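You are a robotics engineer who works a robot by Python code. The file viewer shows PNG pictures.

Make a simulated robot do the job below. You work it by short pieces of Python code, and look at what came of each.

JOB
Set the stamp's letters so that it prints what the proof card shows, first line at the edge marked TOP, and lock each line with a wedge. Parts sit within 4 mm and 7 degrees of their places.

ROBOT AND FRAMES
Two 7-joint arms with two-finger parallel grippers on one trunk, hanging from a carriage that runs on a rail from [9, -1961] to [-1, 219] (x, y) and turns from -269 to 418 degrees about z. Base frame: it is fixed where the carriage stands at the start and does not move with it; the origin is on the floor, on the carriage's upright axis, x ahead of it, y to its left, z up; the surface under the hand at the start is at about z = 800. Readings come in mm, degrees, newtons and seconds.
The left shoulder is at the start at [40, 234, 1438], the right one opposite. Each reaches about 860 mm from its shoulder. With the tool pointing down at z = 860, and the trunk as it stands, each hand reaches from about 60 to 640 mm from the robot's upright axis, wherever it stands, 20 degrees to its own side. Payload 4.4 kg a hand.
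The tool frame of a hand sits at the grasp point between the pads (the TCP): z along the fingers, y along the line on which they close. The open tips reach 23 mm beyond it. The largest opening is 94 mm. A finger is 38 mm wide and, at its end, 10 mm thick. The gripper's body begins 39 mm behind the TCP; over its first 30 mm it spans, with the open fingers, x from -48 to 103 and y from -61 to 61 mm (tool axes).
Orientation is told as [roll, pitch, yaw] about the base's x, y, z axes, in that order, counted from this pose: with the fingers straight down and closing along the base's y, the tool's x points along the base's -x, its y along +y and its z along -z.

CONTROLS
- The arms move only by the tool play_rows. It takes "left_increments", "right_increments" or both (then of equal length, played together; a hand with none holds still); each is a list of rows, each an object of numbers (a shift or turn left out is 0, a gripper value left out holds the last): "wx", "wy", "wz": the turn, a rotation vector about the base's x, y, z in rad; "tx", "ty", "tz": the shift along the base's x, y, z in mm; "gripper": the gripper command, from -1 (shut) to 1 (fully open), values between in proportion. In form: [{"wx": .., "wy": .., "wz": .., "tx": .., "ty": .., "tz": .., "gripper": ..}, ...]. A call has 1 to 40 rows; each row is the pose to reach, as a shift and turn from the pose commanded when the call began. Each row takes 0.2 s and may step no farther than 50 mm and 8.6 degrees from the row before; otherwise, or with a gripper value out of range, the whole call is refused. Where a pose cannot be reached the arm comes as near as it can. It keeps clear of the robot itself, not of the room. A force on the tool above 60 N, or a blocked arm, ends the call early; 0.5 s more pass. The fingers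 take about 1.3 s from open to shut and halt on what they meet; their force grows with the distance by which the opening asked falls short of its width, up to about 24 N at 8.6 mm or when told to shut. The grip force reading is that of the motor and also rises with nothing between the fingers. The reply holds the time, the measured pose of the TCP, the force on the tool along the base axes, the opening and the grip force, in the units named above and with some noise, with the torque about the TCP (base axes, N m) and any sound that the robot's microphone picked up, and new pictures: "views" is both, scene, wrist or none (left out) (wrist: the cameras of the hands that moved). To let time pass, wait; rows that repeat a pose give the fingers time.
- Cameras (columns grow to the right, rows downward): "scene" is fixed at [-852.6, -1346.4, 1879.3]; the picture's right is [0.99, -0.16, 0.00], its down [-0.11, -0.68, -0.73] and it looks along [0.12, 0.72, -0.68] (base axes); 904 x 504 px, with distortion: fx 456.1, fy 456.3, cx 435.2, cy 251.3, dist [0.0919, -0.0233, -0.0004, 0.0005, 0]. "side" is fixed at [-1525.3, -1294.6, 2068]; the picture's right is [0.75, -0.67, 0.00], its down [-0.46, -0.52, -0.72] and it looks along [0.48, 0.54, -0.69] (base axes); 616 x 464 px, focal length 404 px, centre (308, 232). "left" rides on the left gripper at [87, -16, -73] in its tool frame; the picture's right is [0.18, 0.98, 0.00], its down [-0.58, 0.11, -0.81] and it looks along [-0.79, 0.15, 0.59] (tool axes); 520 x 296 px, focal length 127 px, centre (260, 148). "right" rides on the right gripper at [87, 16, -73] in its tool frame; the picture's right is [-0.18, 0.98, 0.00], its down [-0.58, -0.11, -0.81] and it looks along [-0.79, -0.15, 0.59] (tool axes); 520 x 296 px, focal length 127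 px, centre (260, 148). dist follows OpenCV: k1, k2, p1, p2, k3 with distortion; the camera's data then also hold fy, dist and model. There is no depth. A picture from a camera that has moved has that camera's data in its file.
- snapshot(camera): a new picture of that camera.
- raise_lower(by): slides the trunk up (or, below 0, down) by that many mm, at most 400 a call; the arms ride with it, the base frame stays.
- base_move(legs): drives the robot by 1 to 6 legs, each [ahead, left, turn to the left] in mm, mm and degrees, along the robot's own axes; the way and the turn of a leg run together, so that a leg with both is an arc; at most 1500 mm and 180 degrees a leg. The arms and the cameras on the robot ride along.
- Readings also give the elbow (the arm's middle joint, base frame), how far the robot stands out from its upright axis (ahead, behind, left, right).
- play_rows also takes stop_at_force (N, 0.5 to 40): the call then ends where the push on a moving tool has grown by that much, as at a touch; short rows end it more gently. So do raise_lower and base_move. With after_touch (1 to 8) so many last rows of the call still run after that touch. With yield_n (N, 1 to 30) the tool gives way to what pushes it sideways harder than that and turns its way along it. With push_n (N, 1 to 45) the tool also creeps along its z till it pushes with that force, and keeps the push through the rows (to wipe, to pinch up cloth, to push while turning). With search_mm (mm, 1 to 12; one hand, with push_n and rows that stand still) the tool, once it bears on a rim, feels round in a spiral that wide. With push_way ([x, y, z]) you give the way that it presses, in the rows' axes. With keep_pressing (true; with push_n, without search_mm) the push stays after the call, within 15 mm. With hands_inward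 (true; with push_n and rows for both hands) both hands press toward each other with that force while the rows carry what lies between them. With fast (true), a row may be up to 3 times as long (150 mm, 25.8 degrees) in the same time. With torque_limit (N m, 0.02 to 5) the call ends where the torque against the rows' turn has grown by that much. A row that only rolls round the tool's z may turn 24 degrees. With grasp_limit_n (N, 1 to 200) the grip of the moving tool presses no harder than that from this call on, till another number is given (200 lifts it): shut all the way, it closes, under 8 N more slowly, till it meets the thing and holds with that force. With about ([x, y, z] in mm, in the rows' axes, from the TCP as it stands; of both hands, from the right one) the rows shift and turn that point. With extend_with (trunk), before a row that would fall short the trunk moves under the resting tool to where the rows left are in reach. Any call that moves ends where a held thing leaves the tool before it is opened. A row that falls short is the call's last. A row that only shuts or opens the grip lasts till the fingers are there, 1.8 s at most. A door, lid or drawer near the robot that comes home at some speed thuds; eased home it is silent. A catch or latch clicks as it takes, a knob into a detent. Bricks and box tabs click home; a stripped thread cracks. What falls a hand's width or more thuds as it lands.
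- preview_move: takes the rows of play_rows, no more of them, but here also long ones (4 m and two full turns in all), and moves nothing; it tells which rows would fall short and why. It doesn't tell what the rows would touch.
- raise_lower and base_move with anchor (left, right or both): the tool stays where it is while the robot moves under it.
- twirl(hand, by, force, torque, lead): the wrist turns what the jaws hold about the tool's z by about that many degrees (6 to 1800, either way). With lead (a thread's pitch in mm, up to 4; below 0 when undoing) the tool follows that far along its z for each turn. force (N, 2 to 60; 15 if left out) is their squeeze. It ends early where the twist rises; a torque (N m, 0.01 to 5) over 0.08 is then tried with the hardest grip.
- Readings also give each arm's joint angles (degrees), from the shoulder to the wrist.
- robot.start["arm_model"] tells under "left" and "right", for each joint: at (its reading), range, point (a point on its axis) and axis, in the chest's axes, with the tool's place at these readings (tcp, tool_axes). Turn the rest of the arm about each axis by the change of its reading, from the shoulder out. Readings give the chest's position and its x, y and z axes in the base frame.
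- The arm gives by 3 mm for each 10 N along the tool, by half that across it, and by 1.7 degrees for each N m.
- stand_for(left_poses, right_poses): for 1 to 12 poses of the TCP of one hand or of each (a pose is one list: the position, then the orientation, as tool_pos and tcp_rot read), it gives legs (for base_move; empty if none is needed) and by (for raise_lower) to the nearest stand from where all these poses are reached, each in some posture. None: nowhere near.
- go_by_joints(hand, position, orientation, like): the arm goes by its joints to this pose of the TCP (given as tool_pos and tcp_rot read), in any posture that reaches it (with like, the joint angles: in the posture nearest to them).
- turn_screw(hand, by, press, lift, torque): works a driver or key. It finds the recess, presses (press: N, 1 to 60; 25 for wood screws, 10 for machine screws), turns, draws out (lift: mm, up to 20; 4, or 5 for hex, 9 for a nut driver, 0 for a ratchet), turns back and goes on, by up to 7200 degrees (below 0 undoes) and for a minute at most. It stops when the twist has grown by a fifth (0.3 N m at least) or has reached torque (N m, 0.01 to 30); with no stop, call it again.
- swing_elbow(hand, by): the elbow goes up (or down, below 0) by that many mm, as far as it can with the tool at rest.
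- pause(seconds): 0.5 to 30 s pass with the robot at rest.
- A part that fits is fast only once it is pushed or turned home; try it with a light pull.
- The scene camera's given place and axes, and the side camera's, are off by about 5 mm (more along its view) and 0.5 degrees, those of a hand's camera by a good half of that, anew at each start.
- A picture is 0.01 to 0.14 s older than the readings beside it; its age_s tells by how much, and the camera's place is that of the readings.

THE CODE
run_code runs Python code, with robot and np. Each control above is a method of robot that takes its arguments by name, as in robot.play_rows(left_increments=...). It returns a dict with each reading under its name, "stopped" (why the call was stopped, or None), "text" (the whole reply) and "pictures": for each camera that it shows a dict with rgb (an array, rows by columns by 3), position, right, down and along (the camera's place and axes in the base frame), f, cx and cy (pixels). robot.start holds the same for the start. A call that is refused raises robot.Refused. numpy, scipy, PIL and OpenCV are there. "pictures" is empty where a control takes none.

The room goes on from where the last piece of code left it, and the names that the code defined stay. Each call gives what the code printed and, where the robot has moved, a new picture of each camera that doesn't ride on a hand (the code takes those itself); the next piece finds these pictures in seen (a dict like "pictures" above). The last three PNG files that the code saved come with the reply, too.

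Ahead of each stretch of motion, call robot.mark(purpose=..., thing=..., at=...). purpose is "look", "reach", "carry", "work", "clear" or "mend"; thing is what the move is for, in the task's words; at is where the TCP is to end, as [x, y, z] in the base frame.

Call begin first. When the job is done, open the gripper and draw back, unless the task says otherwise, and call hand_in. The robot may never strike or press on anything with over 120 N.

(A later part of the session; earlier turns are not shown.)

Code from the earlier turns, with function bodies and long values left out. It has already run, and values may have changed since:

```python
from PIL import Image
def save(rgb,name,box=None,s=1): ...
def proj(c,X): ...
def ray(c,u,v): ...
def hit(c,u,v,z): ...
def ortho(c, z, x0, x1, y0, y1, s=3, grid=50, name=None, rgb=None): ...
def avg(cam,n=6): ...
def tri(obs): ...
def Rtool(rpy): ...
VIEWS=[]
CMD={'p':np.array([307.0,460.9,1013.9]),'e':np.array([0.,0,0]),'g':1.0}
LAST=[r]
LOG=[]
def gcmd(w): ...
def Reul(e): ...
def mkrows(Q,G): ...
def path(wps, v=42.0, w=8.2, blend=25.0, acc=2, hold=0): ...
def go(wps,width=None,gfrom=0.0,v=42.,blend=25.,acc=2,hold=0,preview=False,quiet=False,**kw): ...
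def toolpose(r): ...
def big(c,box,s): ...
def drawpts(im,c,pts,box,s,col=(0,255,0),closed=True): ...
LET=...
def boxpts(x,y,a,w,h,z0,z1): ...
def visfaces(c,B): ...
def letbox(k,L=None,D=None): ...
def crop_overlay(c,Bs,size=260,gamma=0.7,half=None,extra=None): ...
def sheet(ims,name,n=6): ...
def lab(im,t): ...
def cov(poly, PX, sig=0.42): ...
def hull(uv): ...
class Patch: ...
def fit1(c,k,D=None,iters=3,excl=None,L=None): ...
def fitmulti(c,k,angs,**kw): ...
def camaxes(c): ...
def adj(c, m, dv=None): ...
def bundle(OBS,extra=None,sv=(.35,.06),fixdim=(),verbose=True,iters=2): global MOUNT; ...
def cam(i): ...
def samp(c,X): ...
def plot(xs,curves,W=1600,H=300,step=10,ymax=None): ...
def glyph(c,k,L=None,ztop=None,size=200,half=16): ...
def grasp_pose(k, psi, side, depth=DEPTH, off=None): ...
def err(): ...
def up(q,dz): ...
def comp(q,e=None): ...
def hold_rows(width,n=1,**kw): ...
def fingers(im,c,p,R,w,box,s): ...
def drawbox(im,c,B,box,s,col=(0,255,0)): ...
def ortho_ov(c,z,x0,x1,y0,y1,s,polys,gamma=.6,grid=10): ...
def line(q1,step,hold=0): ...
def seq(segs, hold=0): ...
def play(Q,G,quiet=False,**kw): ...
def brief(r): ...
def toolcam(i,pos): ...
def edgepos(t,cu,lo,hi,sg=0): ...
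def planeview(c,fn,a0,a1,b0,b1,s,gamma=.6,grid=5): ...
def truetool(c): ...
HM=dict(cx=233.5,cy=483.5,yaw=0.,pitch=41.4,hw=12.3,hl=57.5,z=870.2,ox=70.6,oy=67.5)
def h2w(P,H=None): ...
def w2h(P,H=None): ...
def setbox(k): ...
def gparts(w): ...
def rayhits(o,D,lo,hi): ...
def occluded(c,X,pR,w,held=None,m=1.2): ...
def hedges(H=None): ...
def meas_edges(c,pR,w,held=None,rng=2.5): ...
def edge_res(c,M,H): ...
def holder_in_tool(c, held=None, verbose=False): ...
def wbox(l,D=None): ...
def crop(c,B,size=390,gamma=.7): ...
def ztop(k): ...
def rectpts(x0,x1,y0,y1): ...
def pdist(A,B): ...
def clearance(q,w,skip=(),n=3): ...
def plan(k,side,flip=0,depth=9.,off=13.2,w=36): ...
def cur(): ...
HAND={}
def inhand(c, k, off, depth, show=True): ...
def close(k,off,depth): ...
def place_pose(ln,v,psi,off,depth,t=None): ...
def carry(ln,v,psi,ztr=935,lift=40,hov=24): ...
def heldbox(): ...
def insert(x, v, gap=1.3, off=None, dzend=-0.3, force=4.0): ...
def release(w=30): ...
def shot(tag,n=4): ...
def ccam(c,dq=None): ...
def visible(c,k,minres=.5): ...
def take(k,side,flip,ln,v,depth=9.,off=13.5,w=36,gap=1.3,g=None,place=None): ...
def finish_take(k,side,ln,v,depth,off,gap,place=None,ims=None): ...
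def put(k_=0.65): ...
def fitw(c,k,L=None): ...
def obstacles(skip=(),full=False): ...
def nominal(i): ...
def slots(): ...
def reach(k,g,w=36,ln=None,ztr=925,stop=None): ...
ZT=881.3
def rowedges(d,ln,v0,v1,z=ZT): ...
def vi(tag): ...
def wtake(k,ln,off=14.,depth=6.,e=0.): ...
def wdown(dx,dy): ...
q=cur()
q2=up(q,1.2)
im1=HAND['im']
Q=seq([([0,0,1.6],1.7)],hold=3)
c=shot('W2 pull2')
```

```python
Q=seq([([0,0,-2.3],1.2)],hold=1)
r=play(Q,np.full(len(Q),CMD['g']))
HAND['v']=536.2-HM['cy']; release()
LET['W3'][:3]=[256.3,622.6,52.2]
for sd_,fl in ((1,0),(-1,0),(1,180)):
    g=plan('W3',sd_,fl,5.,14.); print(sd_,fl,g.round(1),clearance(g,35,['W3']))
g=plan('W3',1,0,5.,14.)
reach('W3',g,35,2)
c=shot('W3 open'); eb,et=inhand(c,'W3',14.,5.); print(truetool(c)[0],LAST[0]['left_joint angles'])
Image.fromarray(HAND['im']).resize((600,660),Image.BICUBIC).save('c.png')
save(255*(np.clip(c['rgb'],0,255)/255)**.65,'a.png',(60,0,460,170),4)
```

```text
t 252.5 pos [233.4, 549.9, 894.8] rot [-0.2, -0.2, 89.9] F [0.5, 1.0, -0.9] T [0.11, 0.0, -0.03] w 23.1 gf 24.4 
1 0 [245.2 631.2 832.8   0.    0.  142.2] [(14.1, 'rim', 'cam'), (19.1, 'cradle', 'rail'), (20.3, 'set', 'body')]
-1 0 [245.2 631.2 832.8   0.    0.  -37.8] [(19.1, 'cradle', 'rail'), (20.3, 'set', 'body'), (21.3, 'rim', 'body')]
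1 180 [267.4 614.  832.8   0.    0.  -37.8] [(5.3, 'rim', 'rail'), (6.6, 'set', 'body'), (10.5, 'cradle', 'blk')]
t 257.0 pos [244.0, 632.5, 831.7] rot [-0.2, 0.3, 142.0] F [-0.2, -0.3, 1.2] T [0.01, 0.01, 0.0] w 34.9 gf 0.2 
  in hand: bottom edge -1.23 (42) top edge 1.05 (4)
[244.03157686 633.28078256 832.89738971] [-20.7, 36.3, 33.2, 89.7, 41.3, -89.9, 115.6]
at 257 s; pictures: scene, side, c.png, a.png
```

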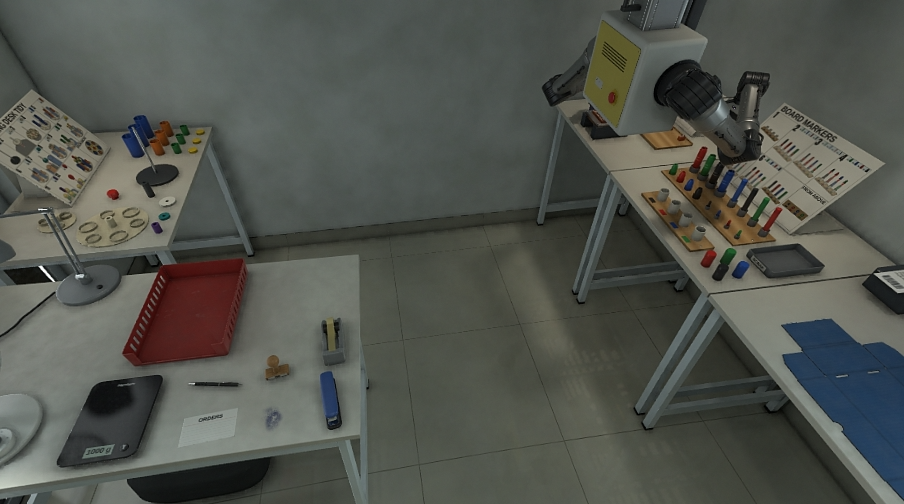

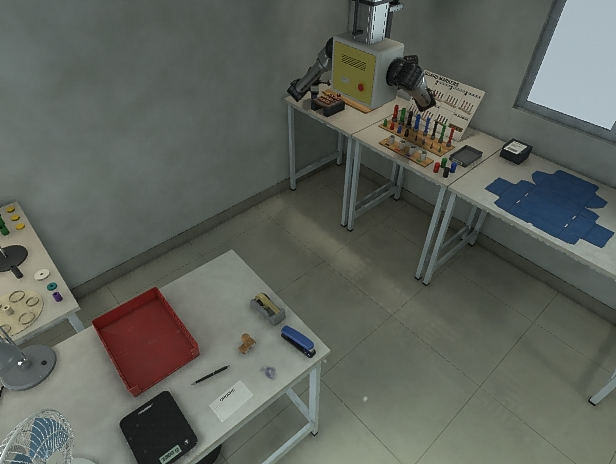

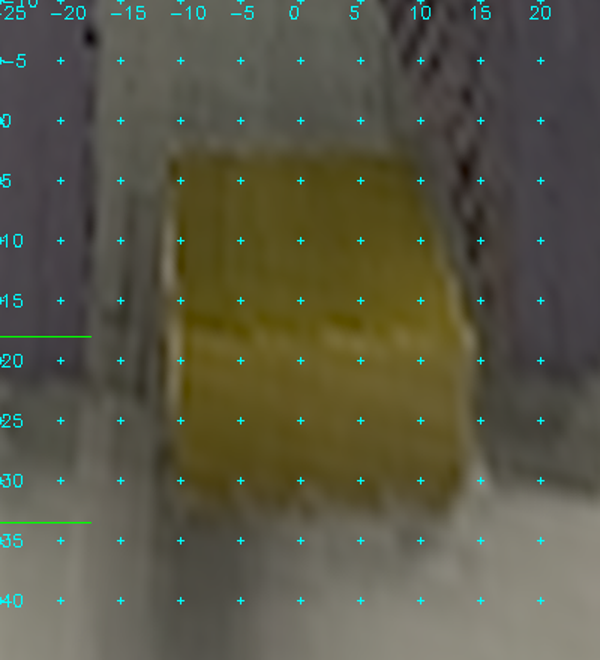

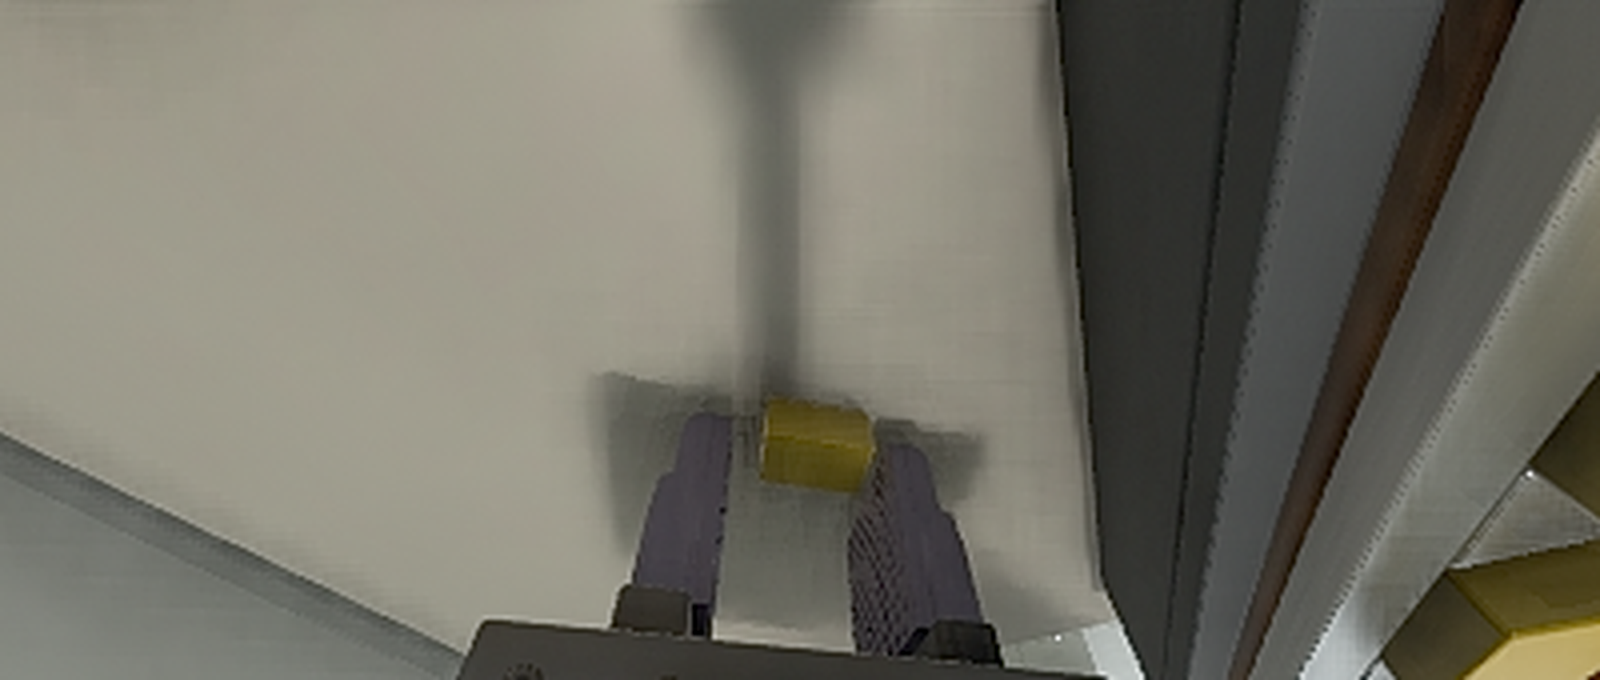

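```python
def wtake(k,ln,off=14.,depth=6.,e=0.,dz=0.):
    q=up(cur(),dz); r=play(np.array([q,q]),np.array([CMD['g'],-1.]),grasp_limit_n=200); c=shot(k+' grasp'); HAND.update(k=k,off=off+e,depth=depth); inhand(c,k,off,depth); ims=[HAND['im']]
    assert 21.5<r['left_grip_width']<25
    c=carry(ln,535.8-HM['cy'],90,hov=25,ztr=932)
    print(CMD['p'].round(2),truetool(c)[0])
    inhand(c,k,off,depth); ims.append(HAND['im']); ims.append(np.zeros_like(ims[0]))
    top=np.array(Image.fromarray((255*(np.clip(c['rgb'],0,255)/255)**.65).astype(np.uint8)).crop((140,20,380,170)).resize((1200,750),Image.BICUBIC))
    Image.fromarray(np.vstack([top,np.hstack(ims)])).save('a.png')
    d=ccam(c); print('rows by cmd pose',[rowedges(d,l,0,40) for l in range(3) if abs(l-ln)<2])
    Image.fromarray(np.hstack([ortho_ov(d,HM['z'],155,310,465,565,8,slots()),ortho_ov(d,ZT,155,310,465,565,8,[[(xx+a*11.8,y) for a,y in ((1,430),(-1,430),(-1,527.2),(1,527.2))] for xx in (191.7,233.35,275.05)])])).save('c.png')
wtake('W3',2,depth=4.8,e=0.,dz=0.7)
```

```text
t 257.9 pos [244.0, 632.6, 831.8] rot [-0.2, 0.3, 142.0] F [1.0, -0.3, 0.2] T [0.01, 0.0, -0.03] w 22.9 gf 23.9 
  in hand: bottom edge -1.26 (45) top edge 1.08 (5)
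t 260.6 pos [192.1, 551.2, 918.5] rot [-0.2, -0.1, 90.3] F [-0.2, -0.3, -0.1] T [-0.03, -0.01, -0.01] w 22.9 gf 23.8 
[191.57 549.73 920.3 ] [190.86534507 550.86247778 919.66269853]
  in hand: bottom edge 2.73 (55) top edge 0.98 (17)
rows by cmd pose [(array([-12.24,  10.61]), -0.82), (array([-10.1 ,  10.76]), 0.33)]
at 261 s; pictures: scene, side, a.png, c.png
```

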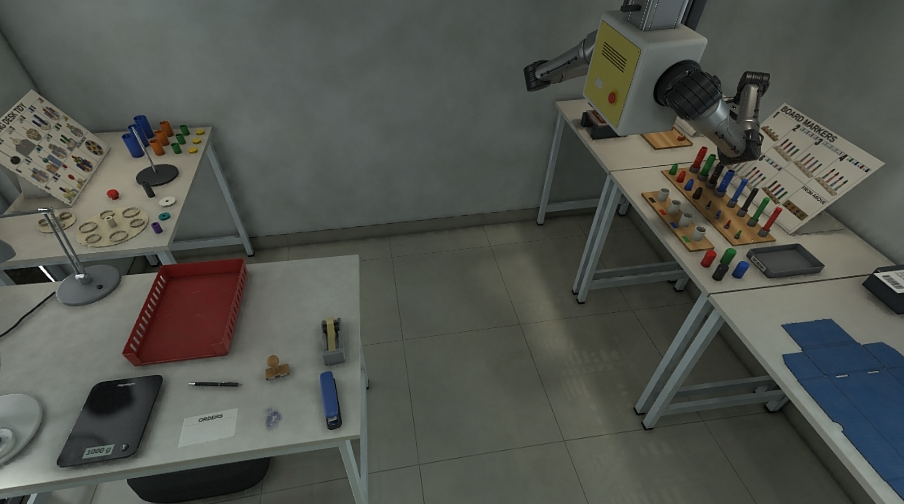

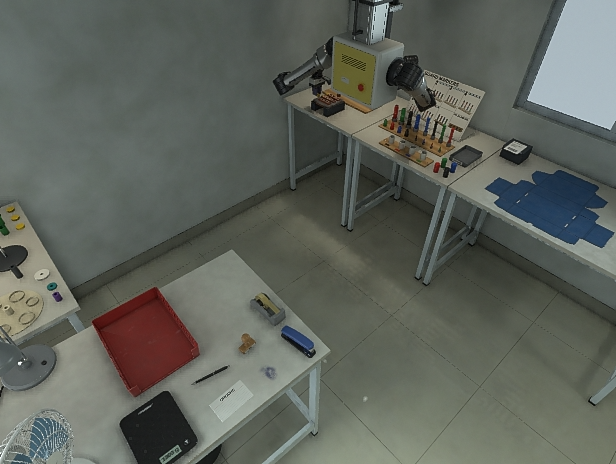

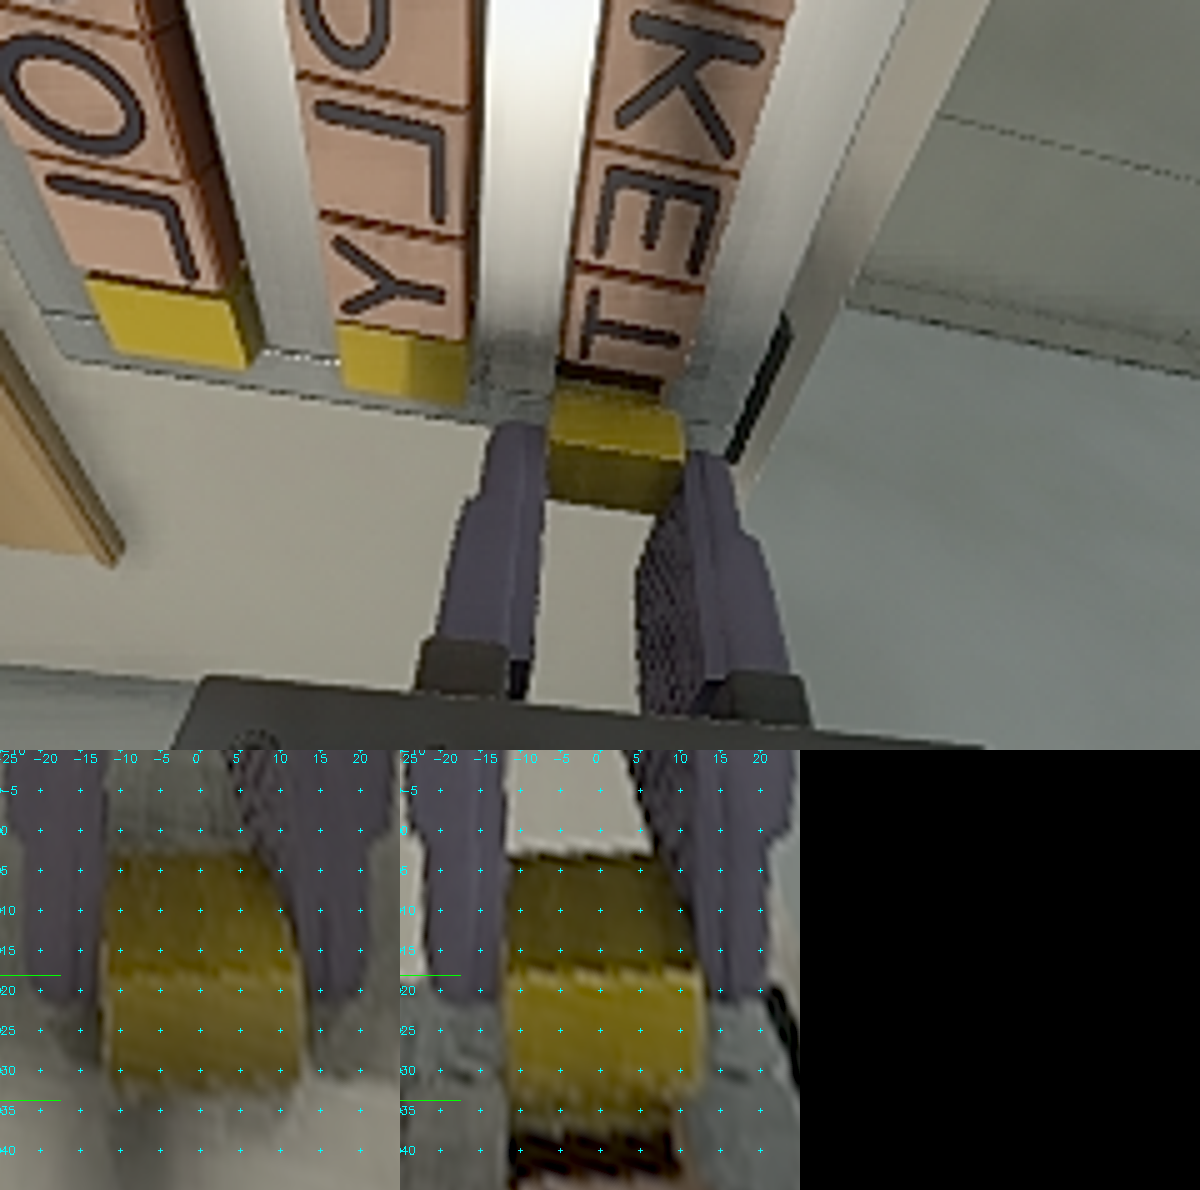

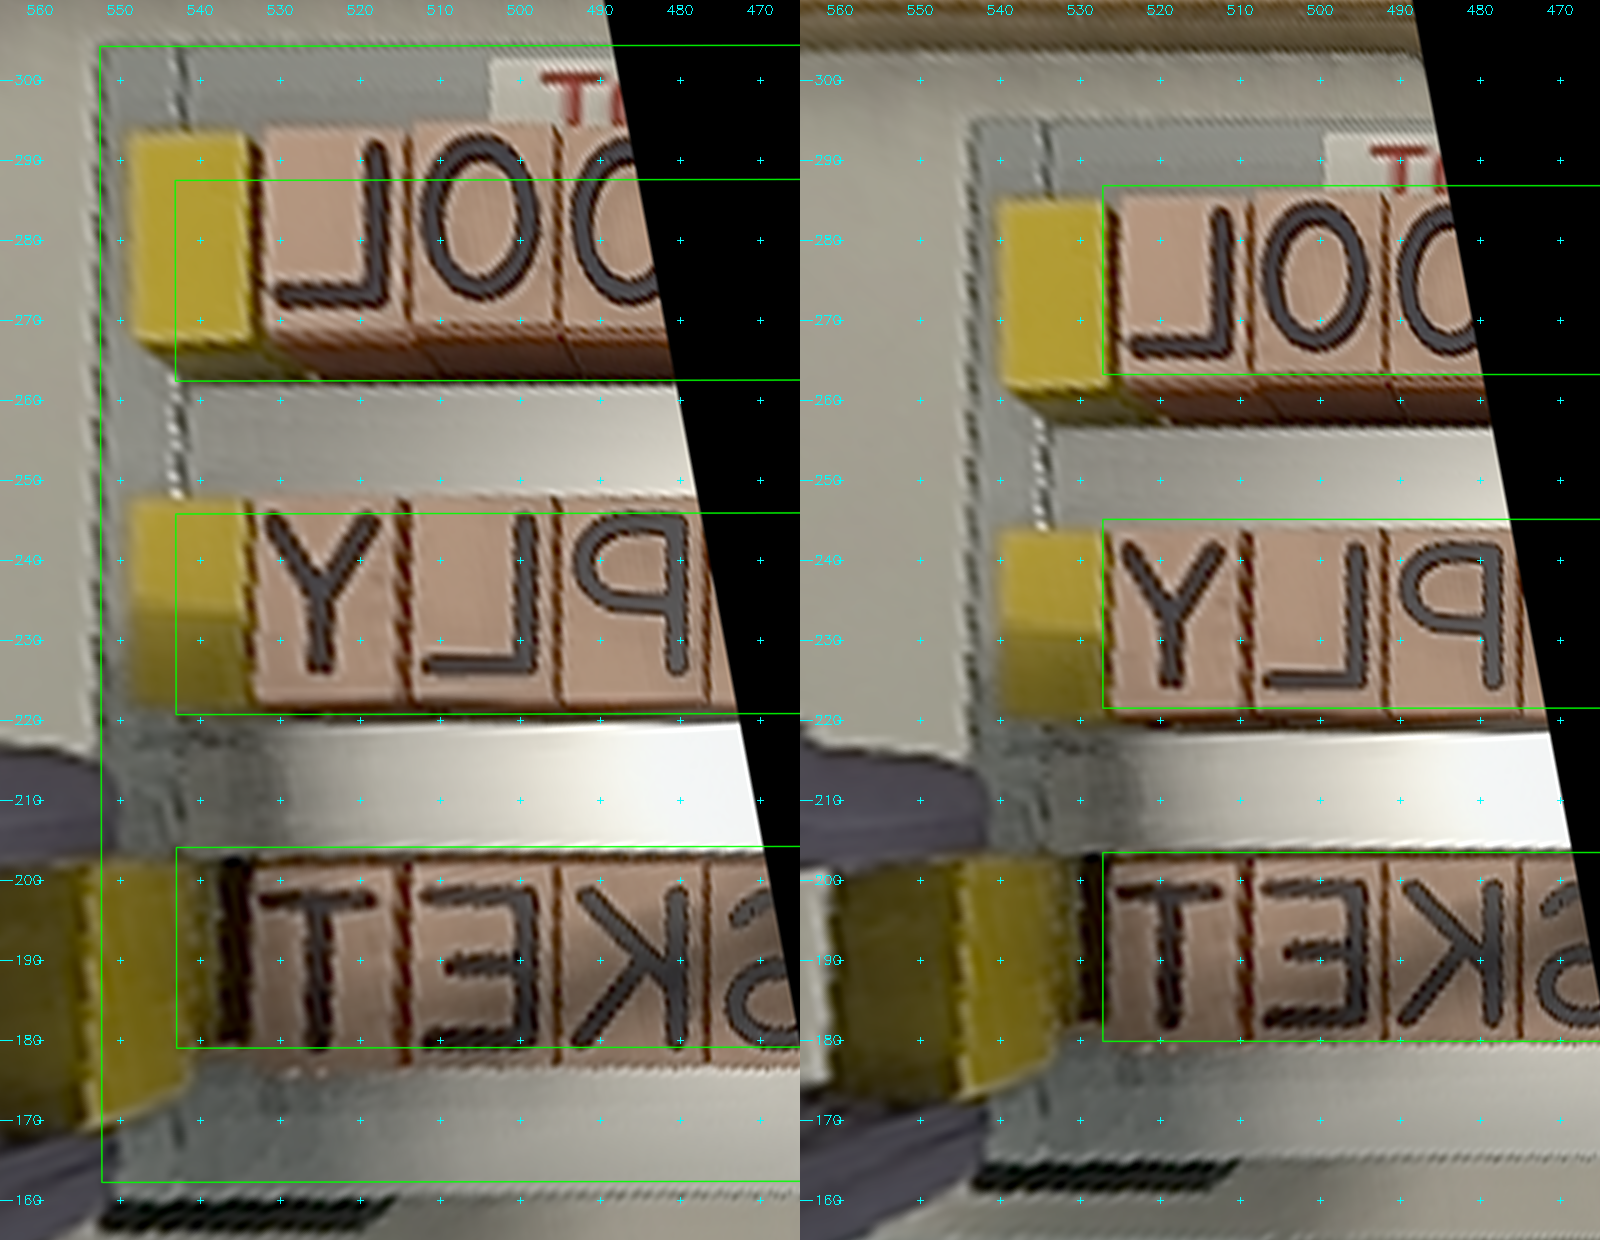

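```python
r=wdown(-0.75,-1.1)
```

```text
t 264.3 pos [190.3, 550.0, 894.7] rot [-0.1, 0.2, 90.1] F [1.2, 0.7, -0.6] T [-0.05, 0.02, -0.06] w 22.9 gf 23.8 STOP stopped in row 16 (left hand): the force on the tool changed by as muc
[190.82044202 548.62823095 894.7       ]
at 264 s; pictures: scene, side, b.png
```

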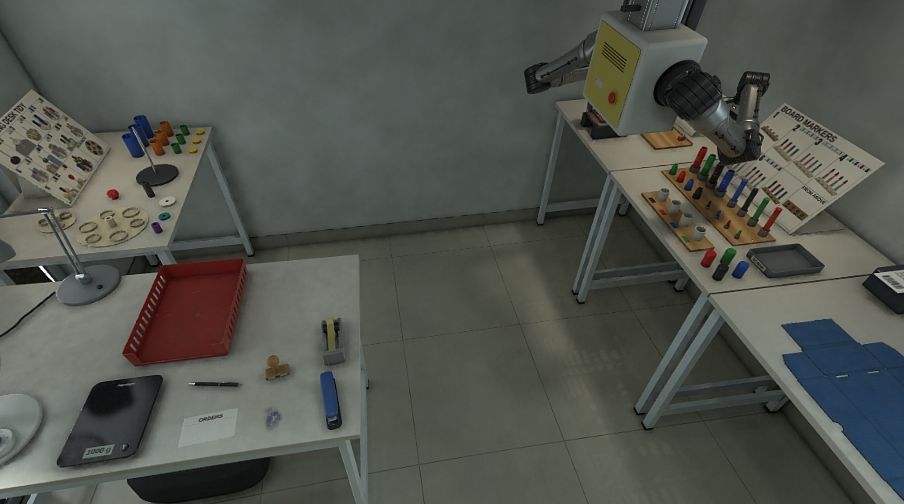

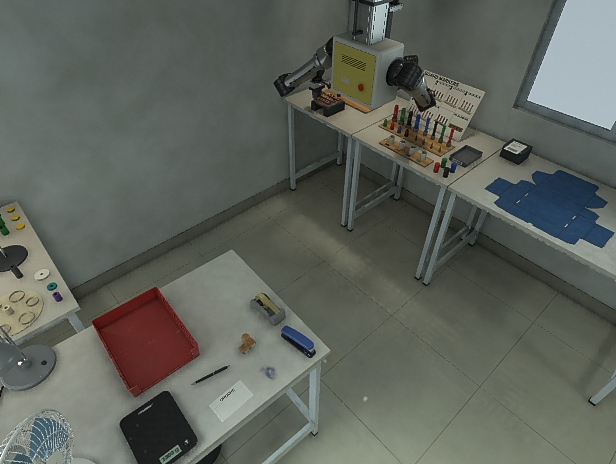

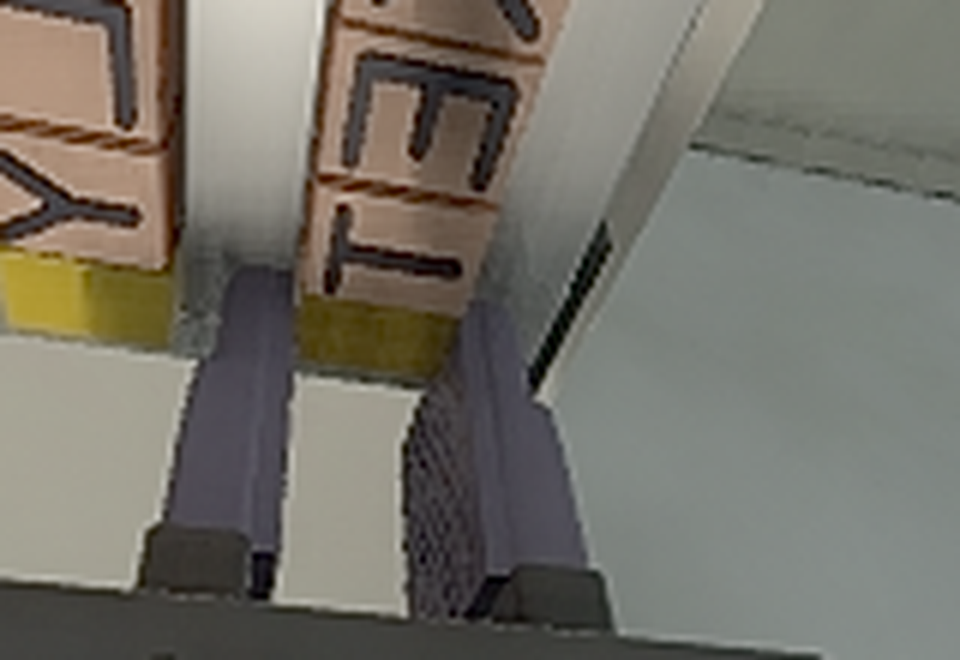

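```python
robot.mark(purpose='work',thing='wedge of line 3: press home, then a light pull',at=[191.5,550,893])
Q=seq([([0,0,-4.2],1.1)],hold=2)
r=play(Q,np.full(len(Q),CMD['g'])); print(CMD['p']); print(r['left_contact_force'])
c=shot('W3 press'); print(truetool(c)[0])
Image.fromarray(np.hstack([big({'rgb':255*(np.clip(v['rgb'],0,255)/255)**.6},(195,85,305,145),7) for v in VIEWS[-2:]])).save('b.png')
```

```text
t 265.6 pos [191.3, 549.7, 893.5] rot [-0.2, 0.4, 90.1] F [-1.79, -2.11, 11.21] T [-0.2, 0.08, 0.06] w 22.9 gf 24.4 
[190.82044202 548.62823095 890.5       ]
[-1.2, -2.0, 11.2]
[190.6283366  551.04678077 895.4153043 ]
at 266 s; pictures: scene, side, b.png
```

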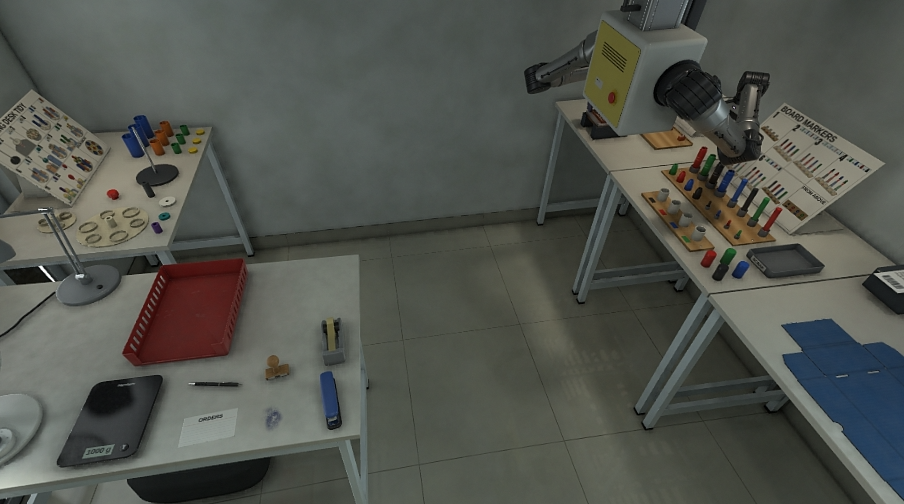

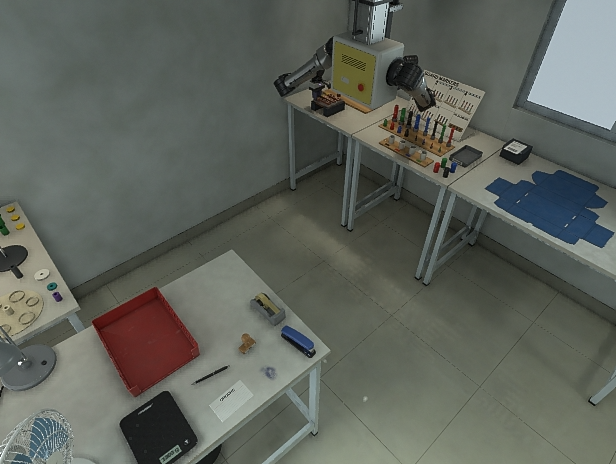

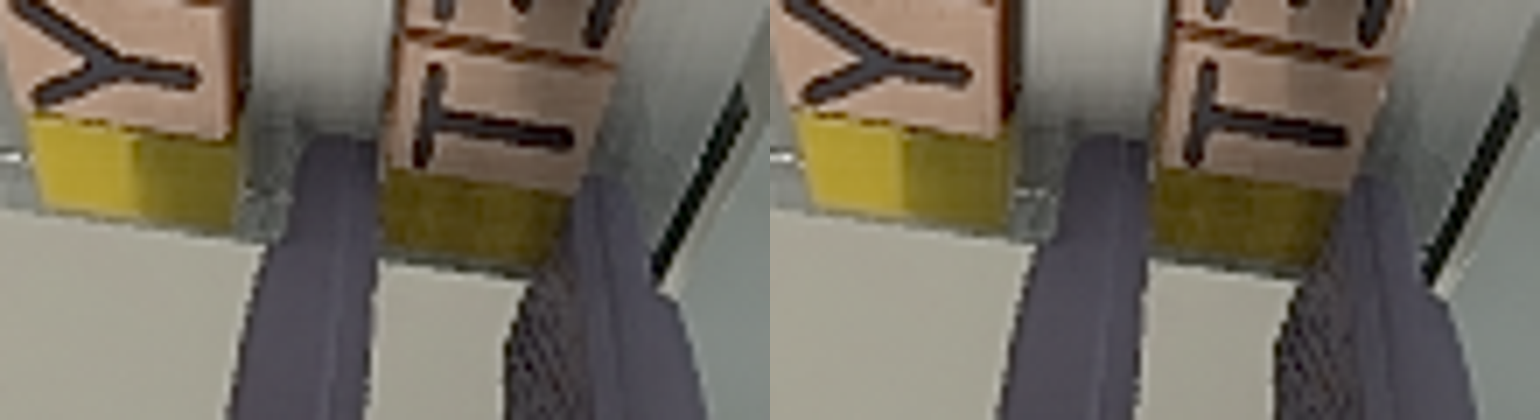

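```python
ims=[]
for tag in ('W1 hover','W1 in','W2 hover','W2 press','W2 press2','W3 hover','W3 in','W3 press'):
    inhand(VIEWS[vi(tag)],'W1',14.,6.); ims.append(lab(HAND['im'][:, :],'      '+tag))
sheet(ims,'a.png',4)
c=avg('left',10); c['cmd']=cur(); d=ccam(c,np.r_[0,1.2,3.5,0,0,0])
Image.fromarray(ortho_ov(d,878.3,170,300,505,560,14,[],grid=5)).rotate(90,expand=True).save('b.png')
for L in LOG[-16:]: print(L['time_s'],L['left_tool_pos'],L['left_tcp_rot'],L.get('left_mean force',L['left_contact_force']),L.get('heard'))
```

```text
in hand: bottom edge 1.61 (41) top edge 1.02 (20)
  in hand: bottom edge 2.22 (9) top edge -0.02 (11)
  in hand: bottom edge 0.56 (49) top edge -0.12 (22)
  in hand: bottom edge -0.32 (3) top edge 1.67 (6)
  in hand: bottom edge 0.22 (3) top edge 2.08 (10)
  in hand: bottom edge 1.88 (52) top edge 1.86 (17)
  in hand: bottom edge -3.38 (19) top edge 1.56 (2)
  in hand: bottom edge -3.14 (20) top edge 1.81 (2)
237.6 [285.4, 677.1, 830.9] [-0.2, -0.1, 38.8] [0.19, -0.06, 0.36] None
240.2 [232.2, 549.7, 919.0] [-0.3, 0.1, 90.3] [0.5, -0.3, 0.0] None
244.0 [233.3, 550.5, 894.5] [-0.3, 0.0, 89.9] [0.8, 0.3, 1.4] None
245.0 [232.6, 550.5, 893.7] [-0.1, 0.1, 90.0] [-1.75, -2.59, 11.33] None
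246.3 [232.7, 550.1, 894.4] [-0.3, 0.0, 90.1] [-0.04, 0.53, -0.33] None
248.1 [233.2, 549.9, 896.4] [-0.3, 0.0, 90.0] [0.2, 0.4, 1.1] None
249.4 [232.1, 549.5, 894.7] [-0.3, 0.1, 90.0] [-1.47, -1.36, 5.49] snap
250.9 [232.0, 549.4, 894.7] [-0.3, -0.1, 90.1] [-0.17, 1.37, -0.24] None
251.8 [233.2, 548.7, 897.2] [-0.3, -0.6, 90.0] [-0.88, 2.24, -1.36] None
252.5 [233.4, 549.9, 894.8] [-0.2, -0.2, 89.9] [0.5, 1.0, -0.9] None
254.0 [233.1, 548.6, 894.5] [-0.2, 0.1, 89.9] [0.18, 0.75, -0.64] None
257.0 [244.0, 632.5, 831.7] [-0.2, 0.3, 142.0] [-0.2, -0.3, 1.2] None
257.9 [244.0, 632.6, 831.8] [-0.2, 0.3, 142.0] [1.0, -0.3, 0.2] None
260.6 [192.1, 551.2, 918.5] [-0.2, -0.1, 90.3] [-0.2, -0.3, -0.1] None
264.3 [190.3, 550.0, 894.7] [-0.1, 0.2, 90.1] [1.2, 0.7, -0.6] None
265.6 [191.3, 549.7, 893.5] [-0.2, 0.4, 90.1] [-1.79, -2.11, 11.21] None
at 266 s; pictures: a.png, b.png
```

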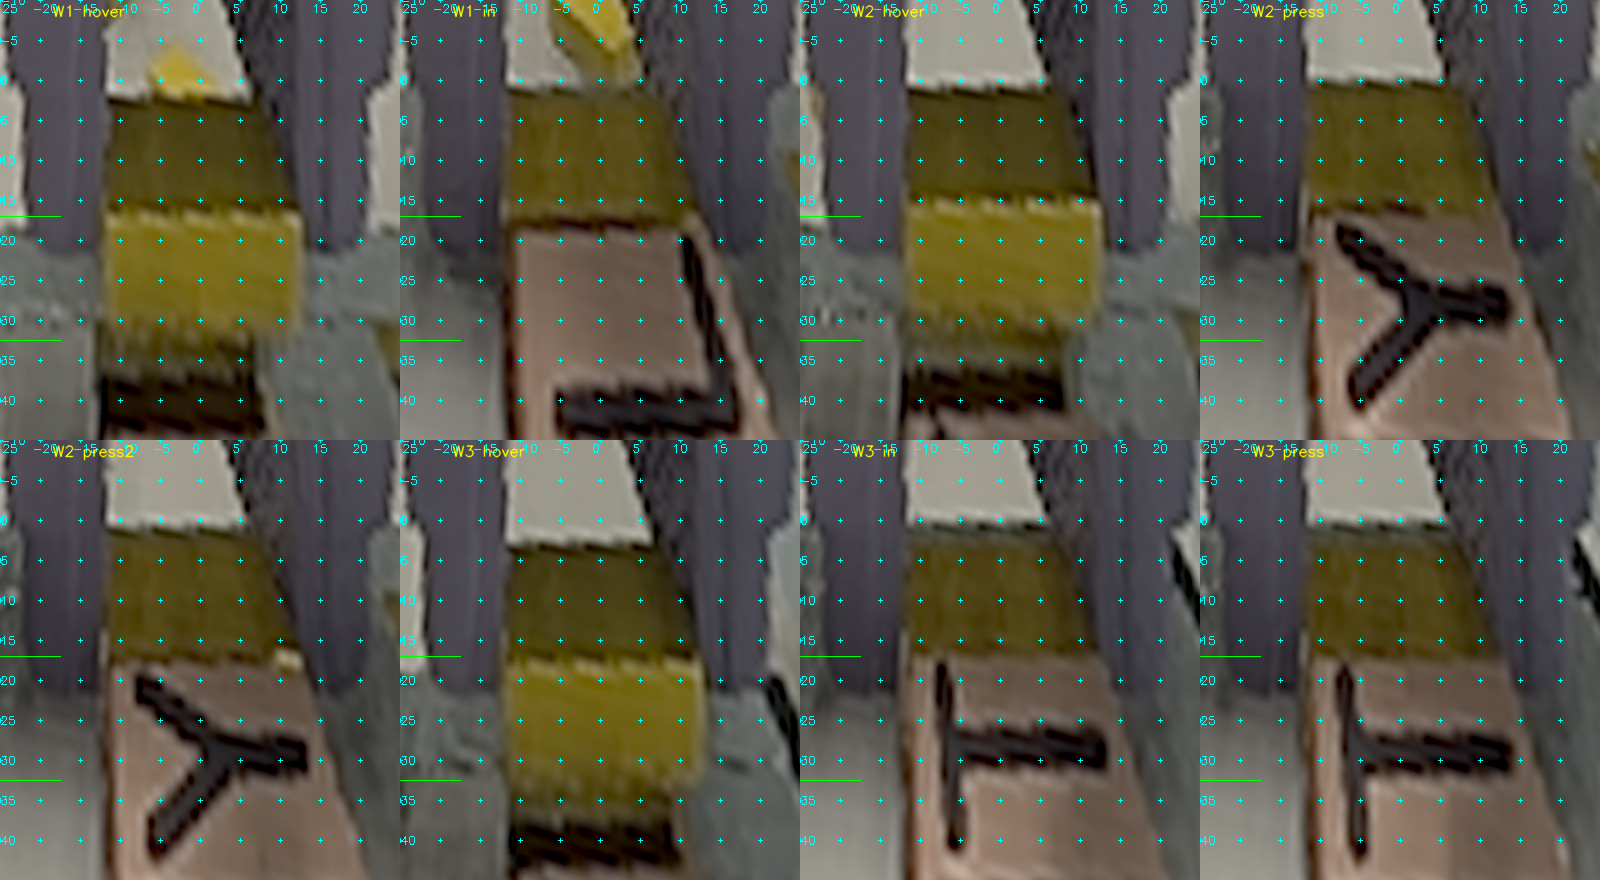

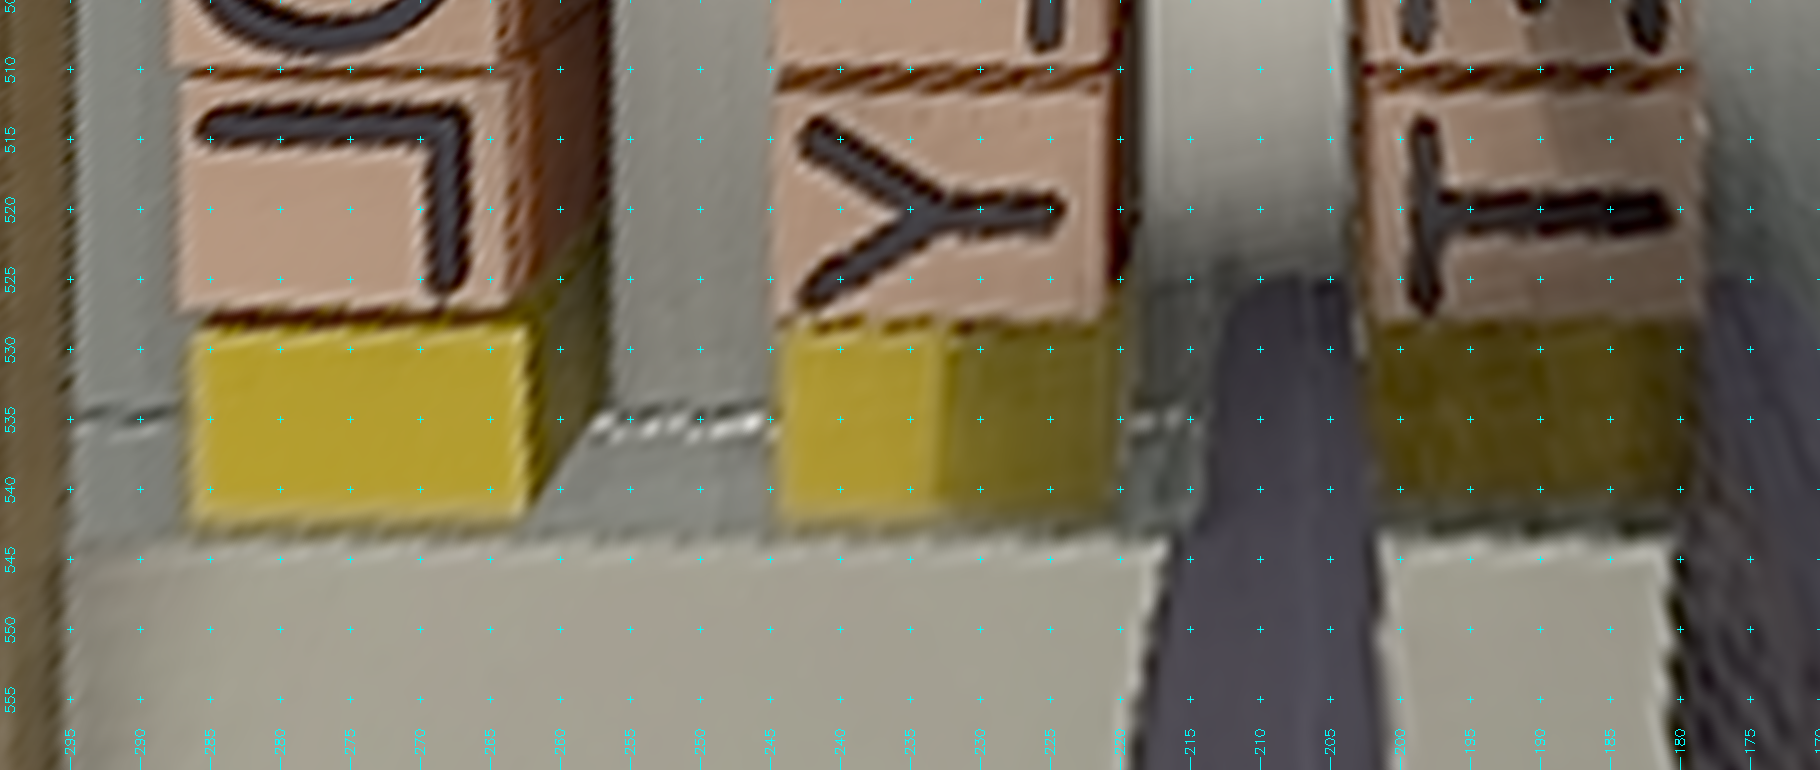

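```python
Q=seq([([0,0,897.3-CMD['p'][2]],2.3)],hold=2)
r=play(Q,np.full(len(Q),CMD['g'])); print(CMD['p'])
c=shot('W3 pull')
Image.fromarray(np.hstack([big({'rgb':255*(np.clip(v['rgb'],0,255)/255)**.6},(195,85,305,145),7) for v in VIEWS[-2:]])).save('b.png')
```

```text
t 266.8 pos [190.3, 549.5, 897.5] rot [-0.3, 0.0, 90.0] F [0.84, 1.66, 0.36] T [-0.02, -0.02, -0.02] w 22.9 gf 23.8 
[190.82044202 548.62823095 897.3       ]
at 267 s; pictures: scene, side, b.png
```

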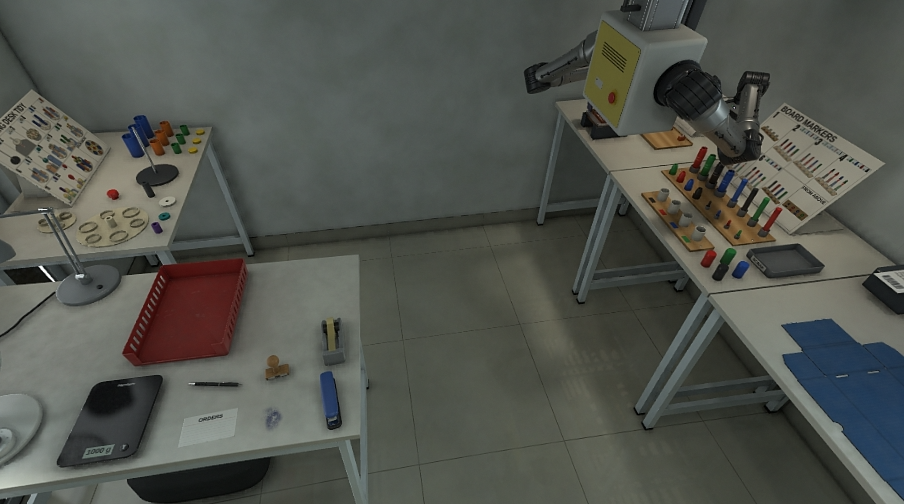

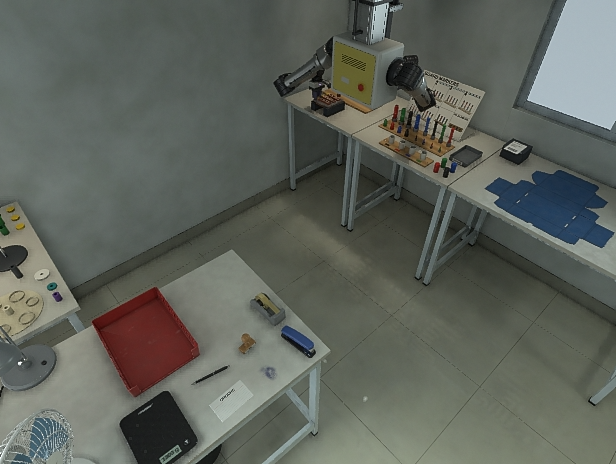

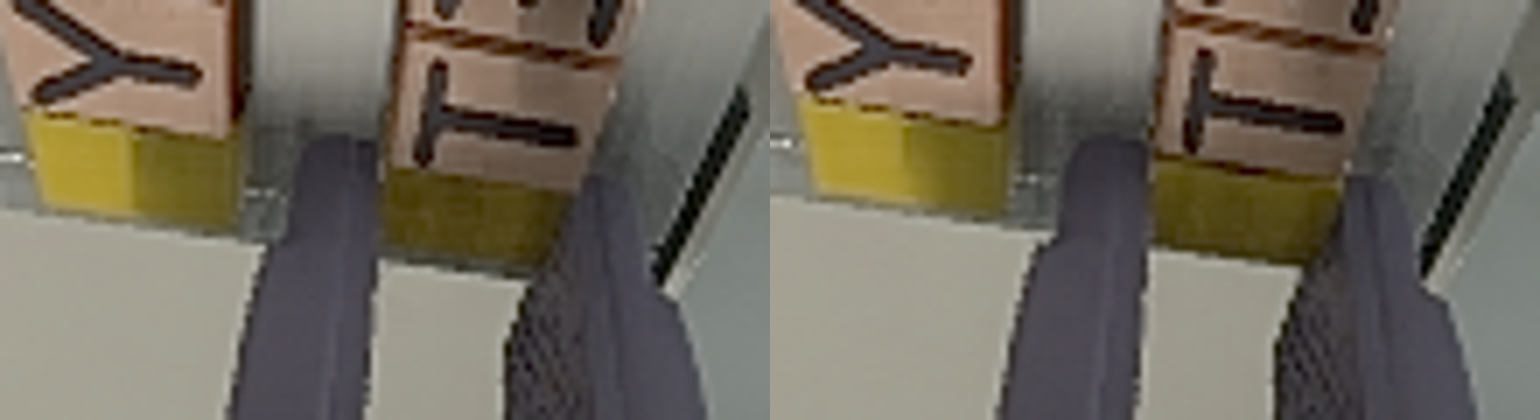

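```python
robot.mark(purpose='mend',thing='wedge of line 3: lift clear and press home again',at=[191.5,551,894])
z0=CMD['p'][2]
Q=seq([([0,.5,4],4),([.1,1.05,7],3),([.1,1.05,0],2.4),([.1,1.05,890.8-z0],1.1)],hold=2)
r=play(Q,np.full(len(Q),CMD['g']),stop_at_force=14.); print(CMD['p'])
c=shot('W3 press2')
Image.fromarray(np.hstack([big({'rgb':255*(np.clip(v['rgb'],0,255)/255)**.6},(195,85,305,145),7) for v in (VIEWS[-3],VIEWS[-1])])).save('b.png')
```

```text
t 269.9 pos [190.5, 550.5, 893.5] rot [-0.2, 0.4, 90.0] F [-2.26, -2.61, 11.22] T [-0.16, 0.05, -0.02] w 22.9 gf 24.4 
    heard: snap
[190.92044202 549.67823095 890.8       ]
at 270 s; pictures: scene, side, b.png
```

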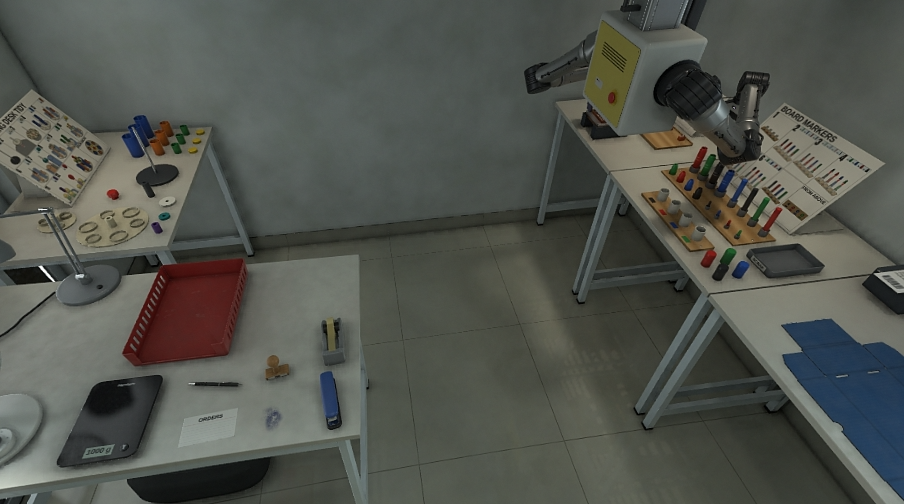

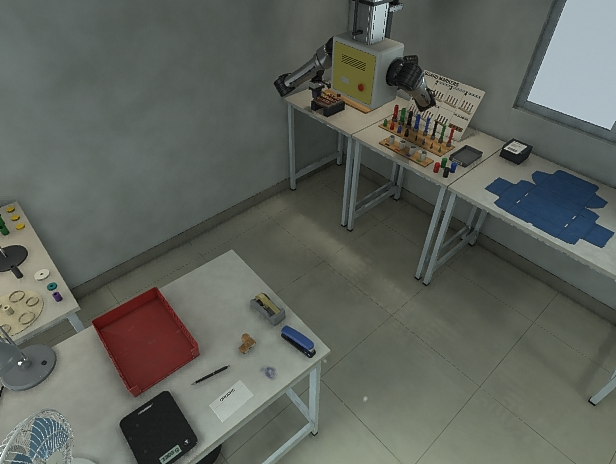

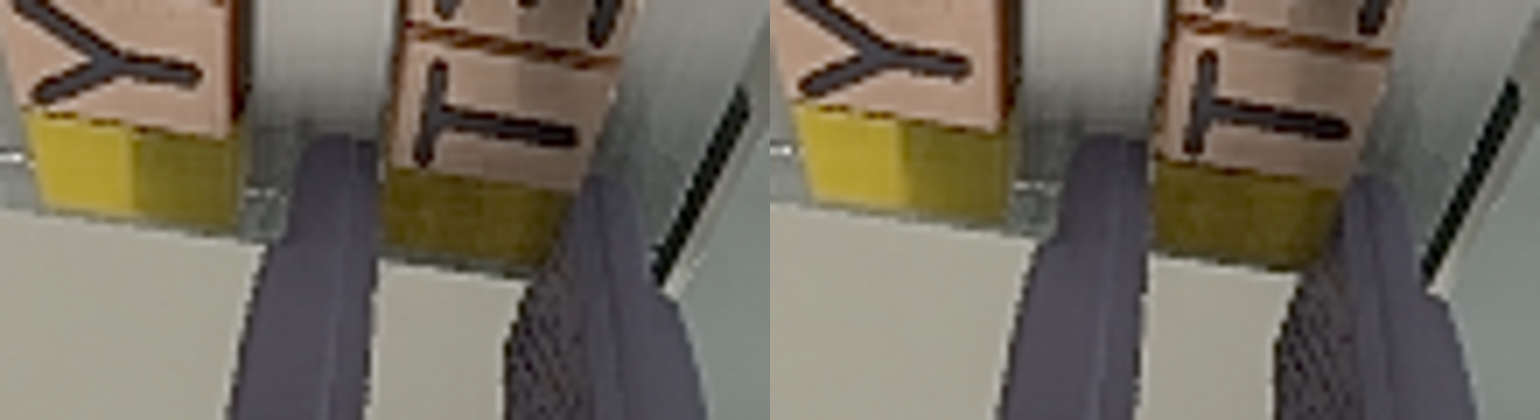

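```python
print(CMD)
c0=shot('w3_pressed')
robot.mark(purpose='work',thing='wedge of line 3 (light pull check)',at=[CMD['p'][0],CMD['p'][1],896.8])
Q=seq([([0,0,896.8-CMD['p'][2]],2.0)],hold=3)
r=play(Q,np.full(len(Q),CMD['g']))
print(r['text'] if isinstance(r,dict) else r)
c1=shot('w3_pulled')
from PIL import Image
a=np.concatenate([c0['rgb'],c1['rgb']],0).astype(np.uint8)
Image.fromarray(a).resize((a.shape[1]*2,a.shape[0]*2),Image.BICUBIC).save('pull3.png')
```

```text
{'p': array([190.92044202, 549.67823095, 890.8       ]), 'e': array([ 0.        ,  0.        , 90.09849981]), 'g': np.float64(-1.0)}
t 271.2 pos [191.1, 550.0, 895.3] rot [-0.2, 0.1, 90.1] F [0.4, 0.68, -3.19] T [0.04, 0.05, 0.0] w 22.9 gf 24.0 
time_s: 271.2
left_tool_pos: [191.1, 550.0, 895.3]
left_tcp_rot: [-0.2, 0.1, 90.1]
left_contact_force: [0.8, 0.0, -2.7]
left_mean force: [0.4, 0.68, -3.19]
left_ft_torque: [0.04, 0.05, 0.0]
left_grip_width: 22.9
left_grasp_force: 24.0
left_joint angles: [-41.6, 38.1, 36.2, 116.1, 50.0, -91.1, 81.8]
left_elbow: [-128.0, 480.1, 1068.4]
right_tool_pos: [509.8, 93.8, 993.6]
right_tcp_rot: [-0.1, 0.1, 0.0]
right_contact_force: [0.0, -0.1, -0.1]
right_mean force: [-0.24, 0.08, 0.22]
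right_ft_torque: [-0.01, 0.03, 0.01]
right_grip_width: 94.3
right_grasp_force: 0.0
right_joint angles: [48.7, -6.9, -53.4, 76.1, 36.1, -109.8, 58.5]
right_elbow: [328.6, -163.2, 1069.7]
left joints allow a turn about the tool's z of: [270.0, -120.0]
trunk travel left (down, up): [-436.0, 334.0]
robot x, y, heading: [-4.5, 0.4, 0.1]
stands out: [562.0, 196.0, 599.0, 298.0]
chest position: [0.1, -1.1, 1299.2]
chest axes: [[1.0, 0.0, 0.0], [0.0, 1.0, -0.0001], [0.0, 0.0001, 1.0]]
at 271 s; pictures: scene, side, pull3.png
```

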